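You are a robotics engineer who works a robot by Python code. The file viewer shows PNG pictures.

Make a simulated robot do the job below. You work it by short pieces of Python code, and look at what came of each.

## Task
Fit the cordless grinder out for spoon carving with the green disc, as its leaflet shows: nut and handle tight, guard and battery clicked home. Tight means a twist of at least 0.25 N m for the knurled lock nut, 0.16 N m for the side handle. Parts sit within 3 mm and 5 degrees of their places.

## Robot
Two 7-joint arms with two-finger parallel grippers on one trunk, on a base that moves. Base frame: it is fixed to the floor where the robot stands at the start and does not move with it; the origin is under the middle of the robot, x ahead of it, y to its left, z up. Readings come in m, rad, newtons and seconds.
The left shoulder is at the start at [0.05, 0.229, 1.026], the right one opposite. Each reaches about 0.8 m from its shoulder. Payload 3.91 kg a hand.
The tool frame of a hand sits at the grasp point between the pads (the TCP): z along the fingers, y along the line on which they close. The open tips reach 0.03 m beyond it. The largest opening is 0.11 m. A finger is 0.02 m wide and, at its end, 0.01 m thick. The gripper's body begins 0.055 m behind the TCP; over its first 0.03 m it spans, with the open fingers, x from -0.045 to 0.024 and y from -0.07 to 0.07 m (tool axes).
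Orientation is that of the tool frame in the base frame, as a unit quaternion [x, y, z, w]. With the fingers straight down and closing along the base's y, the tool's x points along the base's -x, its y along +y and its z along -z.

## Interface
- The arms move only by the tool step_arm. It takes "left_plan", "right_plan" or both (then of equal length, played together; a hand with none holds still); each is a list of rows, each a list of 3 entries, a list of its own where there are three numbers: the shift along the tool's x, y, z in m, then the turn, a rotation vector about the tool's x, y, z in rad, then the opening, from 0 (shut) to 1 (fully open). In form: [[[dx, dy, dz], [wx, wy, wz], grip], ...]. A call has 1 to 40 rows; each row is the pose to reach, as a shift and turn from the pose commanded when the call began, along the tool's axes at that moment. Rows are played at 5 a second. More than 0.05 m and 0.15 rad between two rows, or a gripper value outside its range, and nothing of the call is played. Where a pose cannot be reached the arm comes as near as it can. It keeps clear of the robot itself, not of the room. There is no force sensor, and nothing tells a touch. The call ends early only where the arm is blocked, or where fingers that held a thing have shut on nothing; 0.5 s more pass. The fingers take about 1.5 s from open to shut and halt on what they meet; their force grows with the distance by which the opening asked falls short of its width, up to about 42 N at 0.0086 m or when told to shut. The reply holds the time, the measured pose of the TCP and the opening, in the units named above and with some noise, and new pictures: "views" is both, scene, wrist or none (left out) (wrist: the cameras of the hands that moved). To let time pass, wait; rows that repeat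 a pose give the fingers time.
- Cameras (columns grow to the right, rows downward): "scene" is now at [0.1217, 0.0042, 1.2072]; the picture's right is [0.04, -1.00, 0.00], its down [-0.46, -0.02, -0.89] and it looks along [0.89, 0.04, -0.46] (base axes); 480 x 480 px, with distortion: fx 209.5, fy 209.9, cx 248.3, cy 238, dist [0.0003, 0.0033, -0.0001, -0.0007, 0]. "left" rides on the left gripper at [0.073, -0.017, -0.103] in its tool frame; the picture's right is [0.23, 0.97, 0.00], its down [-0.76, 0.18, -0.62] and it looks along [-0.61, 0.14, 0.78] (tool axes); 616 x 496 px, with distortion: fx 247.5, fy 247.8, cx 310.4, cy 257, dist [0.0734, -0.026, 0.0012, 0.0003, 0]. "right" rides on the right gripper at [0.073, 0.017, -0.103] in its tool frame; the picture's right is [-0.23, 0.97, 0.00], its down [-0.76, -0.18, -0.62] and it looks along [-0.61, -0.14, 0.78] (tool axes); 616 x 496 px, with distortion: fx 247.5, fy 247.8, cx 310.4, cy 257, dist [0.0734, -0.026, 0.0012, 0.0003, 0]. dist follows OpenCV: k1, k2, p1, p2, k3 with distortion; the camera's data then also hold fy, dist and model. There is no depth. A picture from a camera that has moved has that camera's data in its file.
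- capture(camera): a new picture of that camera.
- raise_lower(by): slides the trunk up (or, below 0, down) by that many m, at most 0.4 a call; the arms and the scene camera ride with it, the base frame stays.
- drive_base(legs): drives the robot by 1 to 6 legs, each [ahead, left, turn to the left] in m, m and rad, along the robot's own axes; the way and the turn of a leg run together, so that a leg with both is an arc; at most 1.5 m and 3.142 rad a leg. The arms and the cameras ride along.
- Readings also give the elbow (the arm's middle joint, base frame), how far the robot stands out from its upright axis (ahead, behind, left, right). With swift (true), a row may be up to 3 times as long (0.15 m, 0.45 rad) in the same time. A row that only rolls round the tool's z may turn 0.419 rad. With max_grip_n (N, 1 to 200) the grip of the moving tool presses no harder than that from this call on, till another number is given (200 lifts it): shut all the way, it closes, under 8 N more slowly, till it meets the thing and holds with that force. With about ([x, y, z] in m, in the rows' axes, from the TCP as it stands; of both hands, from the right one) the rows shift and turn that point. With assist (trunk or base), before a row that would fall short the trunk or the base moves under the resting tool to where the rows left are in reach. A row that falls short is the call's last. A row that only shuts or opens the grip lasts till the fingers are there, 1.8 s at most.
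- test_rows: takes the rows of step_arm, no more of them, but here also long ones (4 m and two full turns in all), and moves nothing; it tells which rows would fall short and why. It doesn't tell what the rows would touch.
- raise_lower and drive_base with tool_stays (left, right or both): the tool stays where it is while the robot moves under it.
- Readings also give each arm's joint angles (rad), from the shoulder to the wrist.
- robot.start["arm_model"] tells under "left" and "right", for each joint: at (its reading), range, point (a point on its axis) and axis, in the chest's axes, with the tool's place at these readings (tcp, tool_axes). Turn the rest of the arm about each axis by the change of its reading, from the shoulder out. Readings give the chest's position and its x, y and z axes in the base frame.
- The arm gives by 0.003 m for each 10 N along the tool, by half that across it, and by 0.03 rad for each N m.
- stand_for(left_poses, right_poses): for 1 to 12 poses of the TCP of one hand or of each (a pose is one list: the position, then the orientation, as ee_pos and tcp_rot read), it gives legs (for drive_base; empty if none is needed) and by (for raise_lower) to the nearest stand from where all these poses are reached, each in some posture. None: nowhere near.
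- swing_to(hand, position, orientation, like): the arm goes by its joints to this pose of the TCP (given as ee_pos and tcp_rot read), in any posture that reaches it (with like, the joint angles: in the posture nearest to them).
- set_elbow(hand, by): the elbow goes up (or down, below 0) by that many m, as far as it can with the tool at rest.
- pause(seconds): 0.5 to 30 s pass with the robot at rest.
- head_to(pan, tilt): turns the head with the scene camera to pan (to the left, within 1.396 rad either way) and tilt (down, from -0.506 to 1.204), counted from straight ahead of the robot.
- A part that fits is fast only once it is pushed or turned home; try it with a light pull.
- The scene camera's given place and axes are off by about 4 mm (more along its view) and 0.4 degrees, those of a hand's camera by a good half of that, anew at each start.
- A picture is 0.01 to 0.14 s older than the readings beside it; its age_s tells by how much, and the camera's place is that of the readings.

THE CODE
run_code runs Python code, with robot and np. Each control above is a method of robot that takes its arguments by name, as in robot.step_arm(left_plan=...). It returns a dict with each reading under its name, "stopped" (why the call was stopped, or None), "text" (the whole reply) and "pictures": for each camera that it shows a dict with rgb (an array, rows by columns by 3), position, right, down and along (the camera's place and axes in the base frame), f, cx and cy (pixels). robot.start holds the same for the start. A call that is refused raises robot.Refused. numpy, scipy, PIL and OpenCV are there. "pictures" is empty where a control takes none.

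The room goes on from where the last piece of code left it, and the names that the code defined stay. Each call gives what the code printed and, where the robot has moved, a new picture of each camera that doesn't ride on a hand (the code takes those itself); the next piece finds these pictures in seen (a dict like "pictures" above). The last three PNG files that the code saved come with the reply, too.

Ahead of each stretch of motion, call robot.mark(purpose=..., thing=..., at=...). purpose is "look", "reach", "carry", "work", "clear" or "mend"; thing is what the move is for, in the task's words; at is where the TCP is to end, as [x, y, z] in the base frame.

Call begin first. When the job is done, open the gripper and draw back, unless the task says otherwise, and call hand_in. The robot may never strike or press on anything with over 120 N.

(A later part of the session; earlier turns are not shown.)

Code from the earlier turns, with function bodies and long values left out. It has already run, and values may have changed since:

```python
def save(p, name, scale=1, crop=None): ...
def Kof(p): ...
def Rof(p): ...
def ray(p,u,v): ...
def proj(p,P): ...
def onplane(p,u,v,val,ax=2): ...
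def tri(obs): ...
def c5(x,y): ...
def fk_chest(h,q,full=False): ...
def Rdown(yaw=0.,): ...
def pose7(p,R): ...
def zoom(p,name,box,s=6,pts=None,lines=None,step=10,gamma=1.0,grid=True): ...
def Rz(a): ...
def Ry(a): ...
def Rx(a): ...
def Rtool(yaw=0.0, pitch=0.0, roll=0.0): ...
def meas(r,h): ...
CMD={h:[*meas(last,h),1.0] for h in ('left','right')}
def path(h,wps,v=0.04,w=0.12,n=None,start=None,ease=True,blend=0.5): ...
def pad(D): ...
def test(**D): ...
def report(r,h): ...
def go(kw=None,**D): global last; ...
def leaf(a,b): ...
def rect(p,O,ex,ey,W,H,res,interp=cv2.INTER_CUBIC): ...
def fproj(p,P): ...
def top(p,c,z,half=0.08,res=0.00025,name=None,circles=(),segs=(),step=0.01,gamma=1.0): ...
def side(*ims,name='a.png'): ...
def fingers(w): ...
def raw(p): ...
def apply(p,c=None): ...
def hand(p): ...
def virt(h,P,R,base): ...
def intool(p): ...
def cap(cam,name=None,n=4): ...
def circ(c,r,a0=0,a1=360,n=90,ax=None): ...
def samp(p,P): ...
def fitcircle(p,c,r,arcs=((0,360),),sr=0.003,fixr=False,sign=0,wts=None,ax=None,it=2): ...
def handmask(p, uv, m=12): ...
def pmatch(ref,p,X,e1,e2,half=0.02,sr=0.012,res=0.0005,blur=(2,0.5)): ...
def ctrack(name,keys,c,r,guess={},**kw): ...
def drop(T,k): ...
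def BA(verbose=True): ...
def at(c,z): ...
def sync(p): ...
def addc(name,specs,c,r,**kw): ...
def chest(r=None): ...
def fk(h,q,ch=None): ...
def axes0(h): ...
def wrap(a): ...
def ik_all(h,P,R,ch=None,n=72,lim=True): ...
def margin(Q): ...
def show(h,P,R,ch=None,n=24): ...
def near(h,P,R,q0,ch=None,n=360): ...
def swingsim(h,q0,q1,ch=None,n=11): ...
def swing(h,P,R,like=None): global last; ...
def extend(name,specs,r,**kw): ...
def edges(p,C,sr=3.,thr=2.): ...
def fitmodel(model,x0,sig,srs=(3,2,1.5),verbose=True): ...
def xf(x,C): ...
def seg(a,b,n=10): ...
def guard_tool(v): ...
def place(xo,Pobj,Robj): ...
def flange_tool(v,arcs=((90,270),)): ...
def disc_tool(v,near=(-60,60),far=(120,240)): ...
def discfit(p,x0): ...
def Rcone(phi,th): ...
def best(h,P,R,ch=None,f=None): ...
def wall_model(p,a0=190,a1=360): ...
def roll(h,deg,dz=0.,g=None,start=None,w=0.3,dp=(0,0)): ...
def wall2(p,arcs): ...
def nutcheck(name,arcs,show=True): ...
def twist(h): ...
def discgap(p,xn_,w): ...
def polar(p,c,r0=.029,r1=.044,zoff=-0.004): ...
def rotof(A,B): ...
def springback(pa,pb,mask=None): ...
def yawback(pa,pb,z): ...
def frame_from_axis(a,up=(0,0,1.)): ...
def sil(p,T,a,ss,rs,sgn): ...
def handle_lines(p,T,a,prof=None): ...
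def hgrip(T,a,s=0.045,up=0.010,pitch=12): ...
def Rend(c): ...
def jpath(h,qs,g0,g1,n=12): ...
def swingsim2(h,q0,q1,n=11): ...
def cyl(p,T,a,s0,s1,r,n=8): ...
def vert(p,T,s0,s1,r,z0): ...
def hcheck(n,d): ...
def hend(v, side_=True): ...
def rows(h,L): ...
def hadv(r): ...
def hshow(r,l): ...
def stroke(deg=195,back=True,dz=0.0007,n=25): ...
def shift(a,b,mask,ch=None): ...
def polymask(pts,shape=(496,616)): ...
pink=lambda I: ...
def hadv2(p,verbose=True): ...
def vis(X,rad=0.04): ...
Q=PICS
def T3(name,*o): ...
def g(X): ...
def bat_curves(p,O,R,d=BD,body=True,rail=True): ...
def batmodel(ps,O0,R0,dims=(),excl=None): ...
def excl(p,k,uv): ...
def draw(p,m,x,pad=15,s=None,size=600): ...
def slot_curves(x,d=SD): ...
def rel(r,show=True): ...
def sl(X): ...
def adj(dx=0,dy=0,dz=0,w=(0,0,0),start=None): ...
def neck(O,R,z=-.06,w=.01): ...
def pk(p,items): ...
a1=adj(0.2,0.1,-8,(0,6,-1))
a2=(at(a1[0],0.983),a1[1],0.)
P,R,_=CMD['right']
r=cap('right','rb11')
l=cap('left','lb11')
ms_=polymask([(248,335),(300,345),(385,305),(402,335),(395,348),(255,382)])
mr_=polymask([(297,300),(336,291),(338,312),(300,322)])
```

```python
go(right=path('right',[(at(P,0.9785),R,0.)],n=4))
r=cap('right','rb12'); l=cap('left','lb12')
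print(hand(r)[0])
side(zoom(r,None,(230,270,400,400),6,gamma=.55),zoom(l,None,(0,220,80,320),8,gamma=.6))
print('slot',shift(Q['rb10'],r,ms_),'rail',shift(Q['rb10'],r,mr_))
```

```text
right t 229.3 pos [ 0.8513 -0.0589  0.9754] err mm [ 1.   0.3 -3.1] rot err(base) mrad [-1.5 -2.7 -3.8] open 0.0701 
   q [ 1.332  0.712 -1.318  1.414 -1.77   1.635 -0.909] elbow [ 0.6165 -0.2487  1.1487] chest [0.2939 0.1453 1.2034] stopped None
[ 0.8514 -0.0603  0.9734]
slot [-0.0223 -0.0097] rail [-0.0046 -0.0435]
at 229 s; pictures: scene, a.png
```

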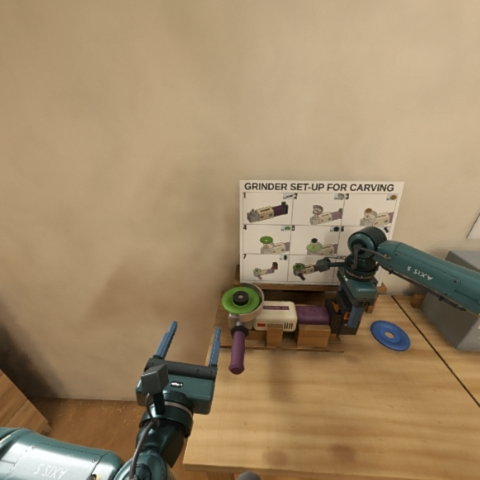

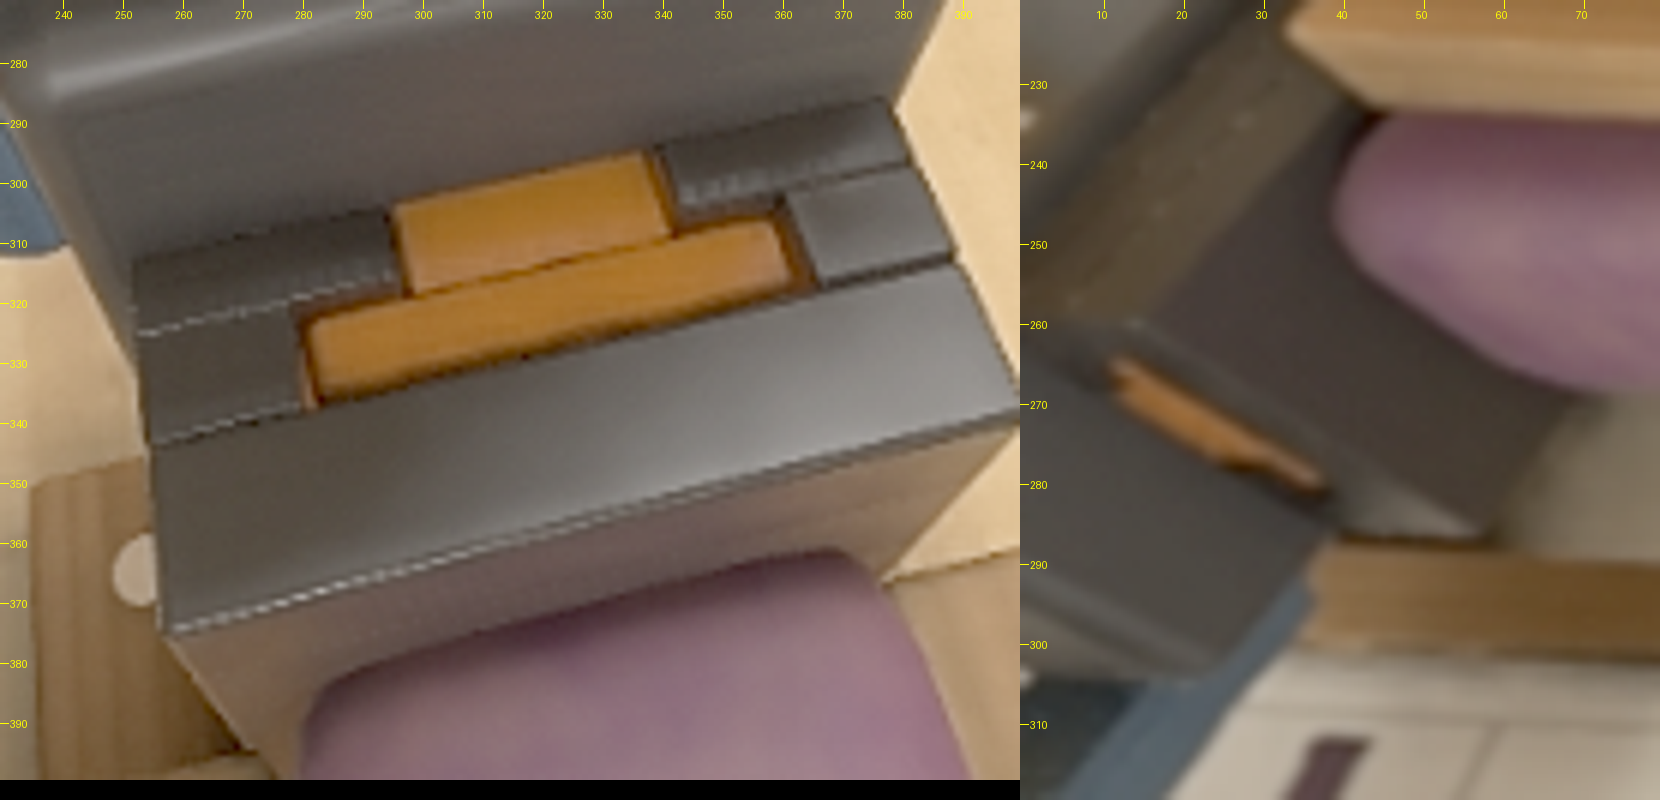

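```python
Pn=at(P,0.974); PE=np.array([0.74,-0.13,1.08])
L=[(Pn,R,0.),(Pn,R,0.77)]; L+=path('right',[(at(P,1.05),R,0.77),(PE,R,0.77)],start=L[-1],v=0.03)
t=test(right=L)
if 'every row' in t['text']:
    robot.mark(purpose='clear',thing='battery',at=[float(v) for v in PE])
    go(right=L)
    r=cap('right','rf'); l=cap('left','lf'); s=cap('scene','sf')
    zoom(s,'a.png',(205,170,425,390),6,gamma=.7)
    side(zoom(l,None,(0,170,330,400),3,gamma=.7).rotate(180),zoom(r,None,(0,200,330,496),2.4,gamma=.7),name='b.png')
    s0=dict(robot.start['pictures']['scene']); side(zoom(s0,None,(0,0,480,480),1.8),zoom(s,None,(0,0,480,480),1.8),name='c.png')
```

```text
TEST 12 every row is in reach
right t 232.7 pos [ 0.7407 -0.1288  1.0805] err mm [0.7 1.2 0.5] rot err(base) mrad [-0.2 -1.2  1.9] open 0.0852 
   q [ 1.426  1.103 -1.176  1.897 -1.553  1.847 -0.806] elbow [ 0.5354 -0.3344  1.1883] chest [0.2942 0.1449 1.2035] stopped None
at 233 s; pictures: scene, a.png, b.png, c.png
```

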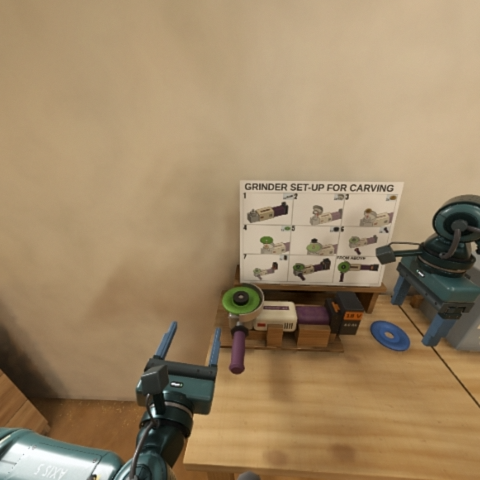

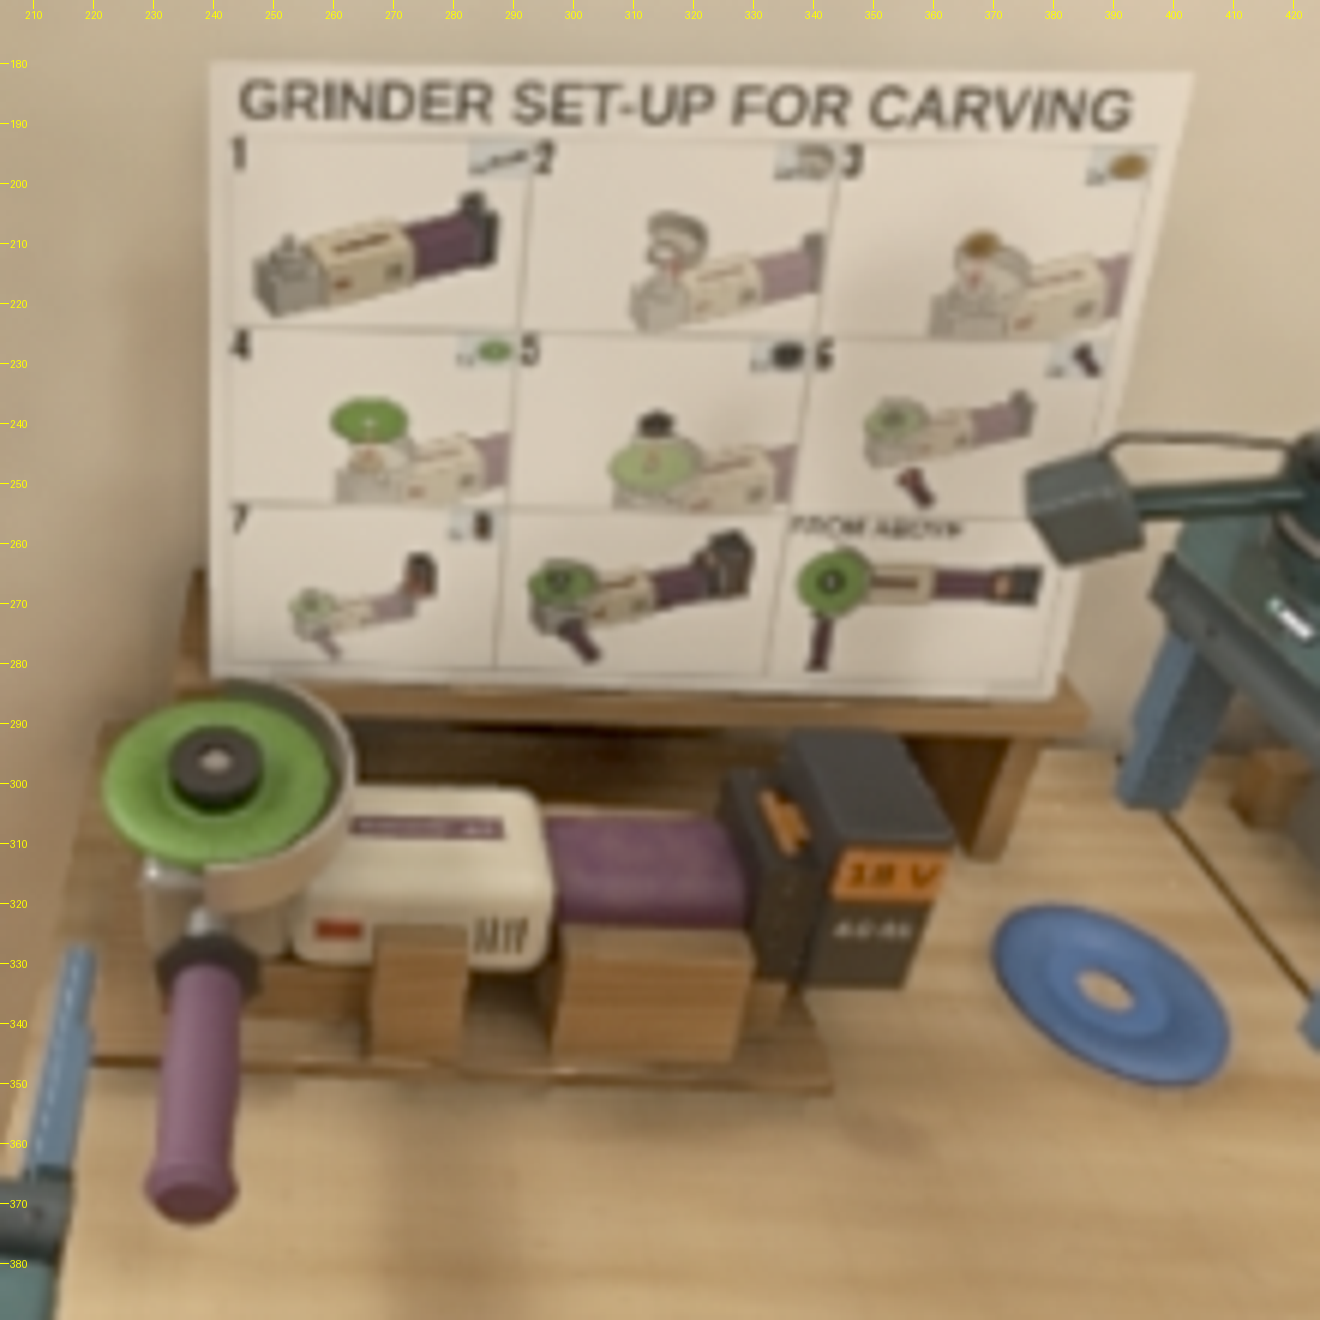

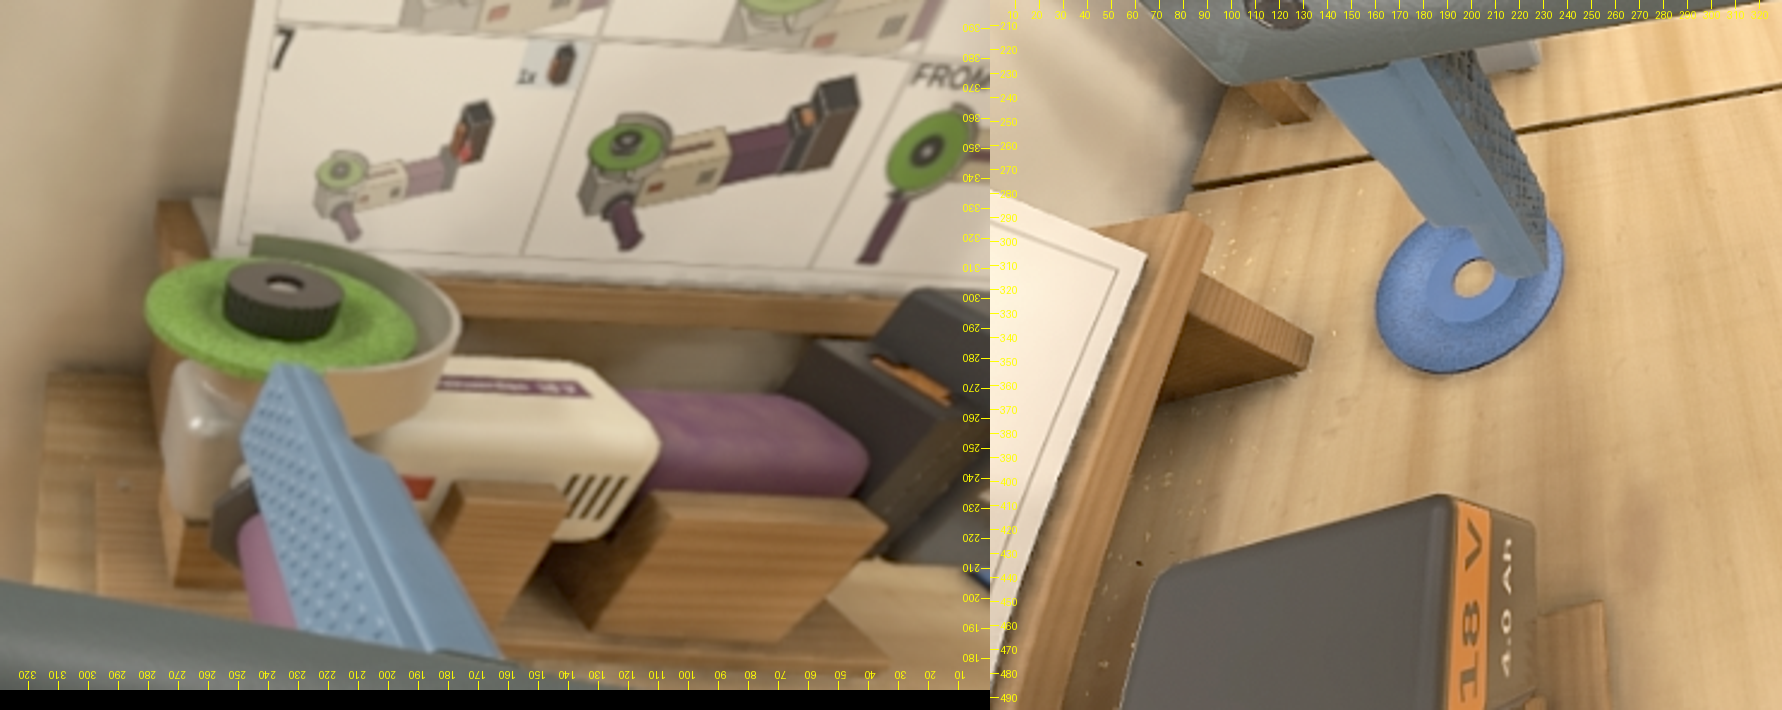

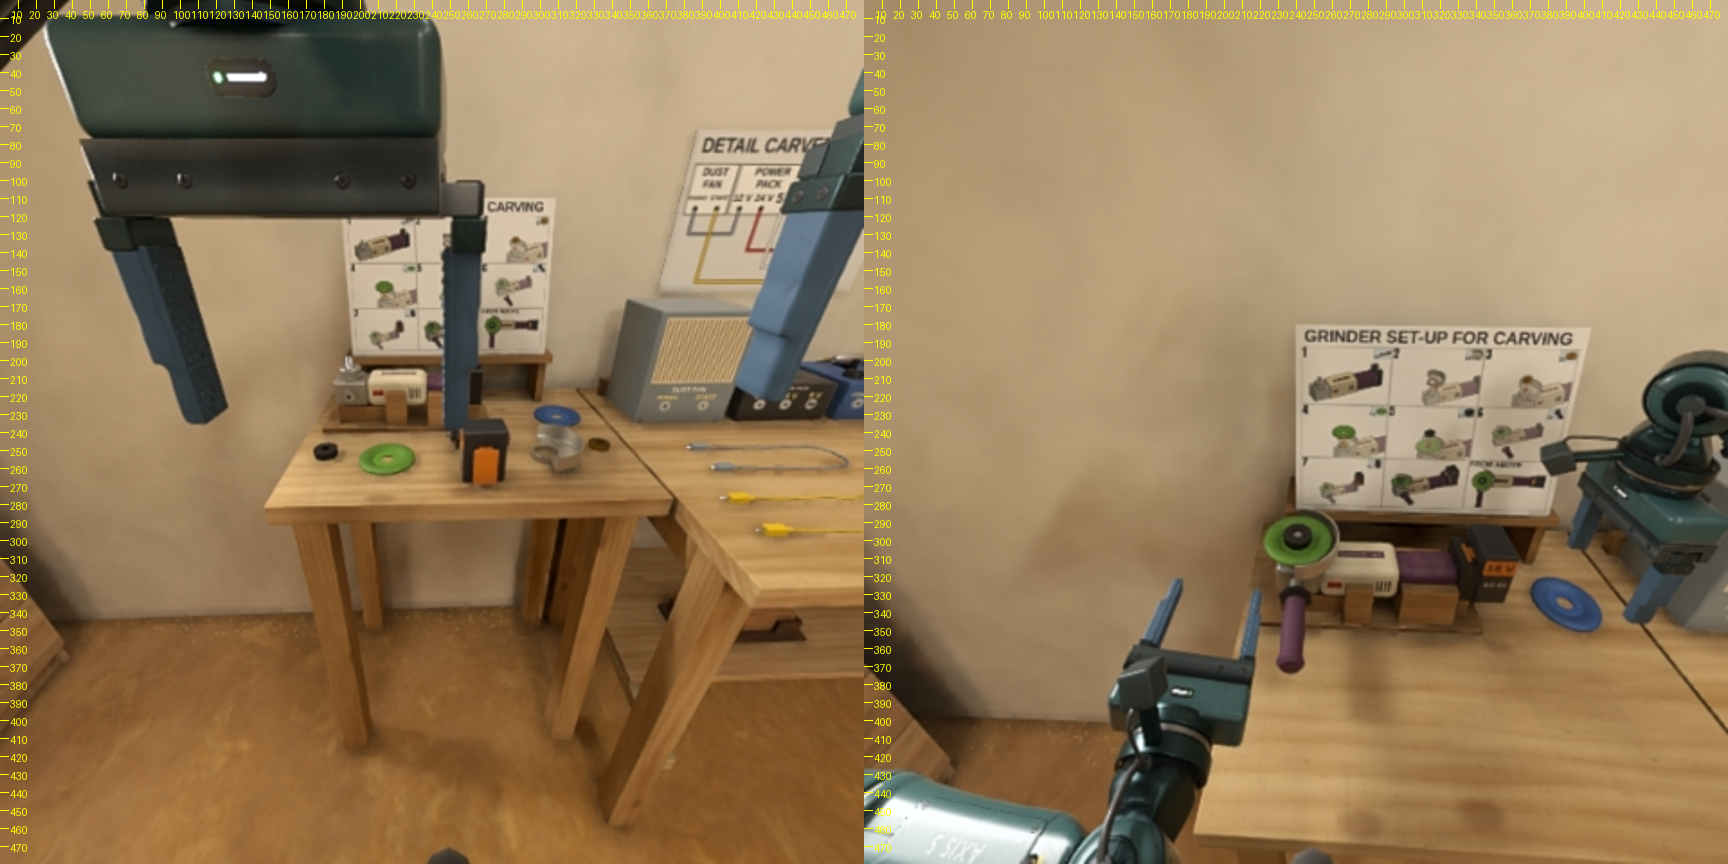

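Request:
hand_in()

```text
Handed in.
```

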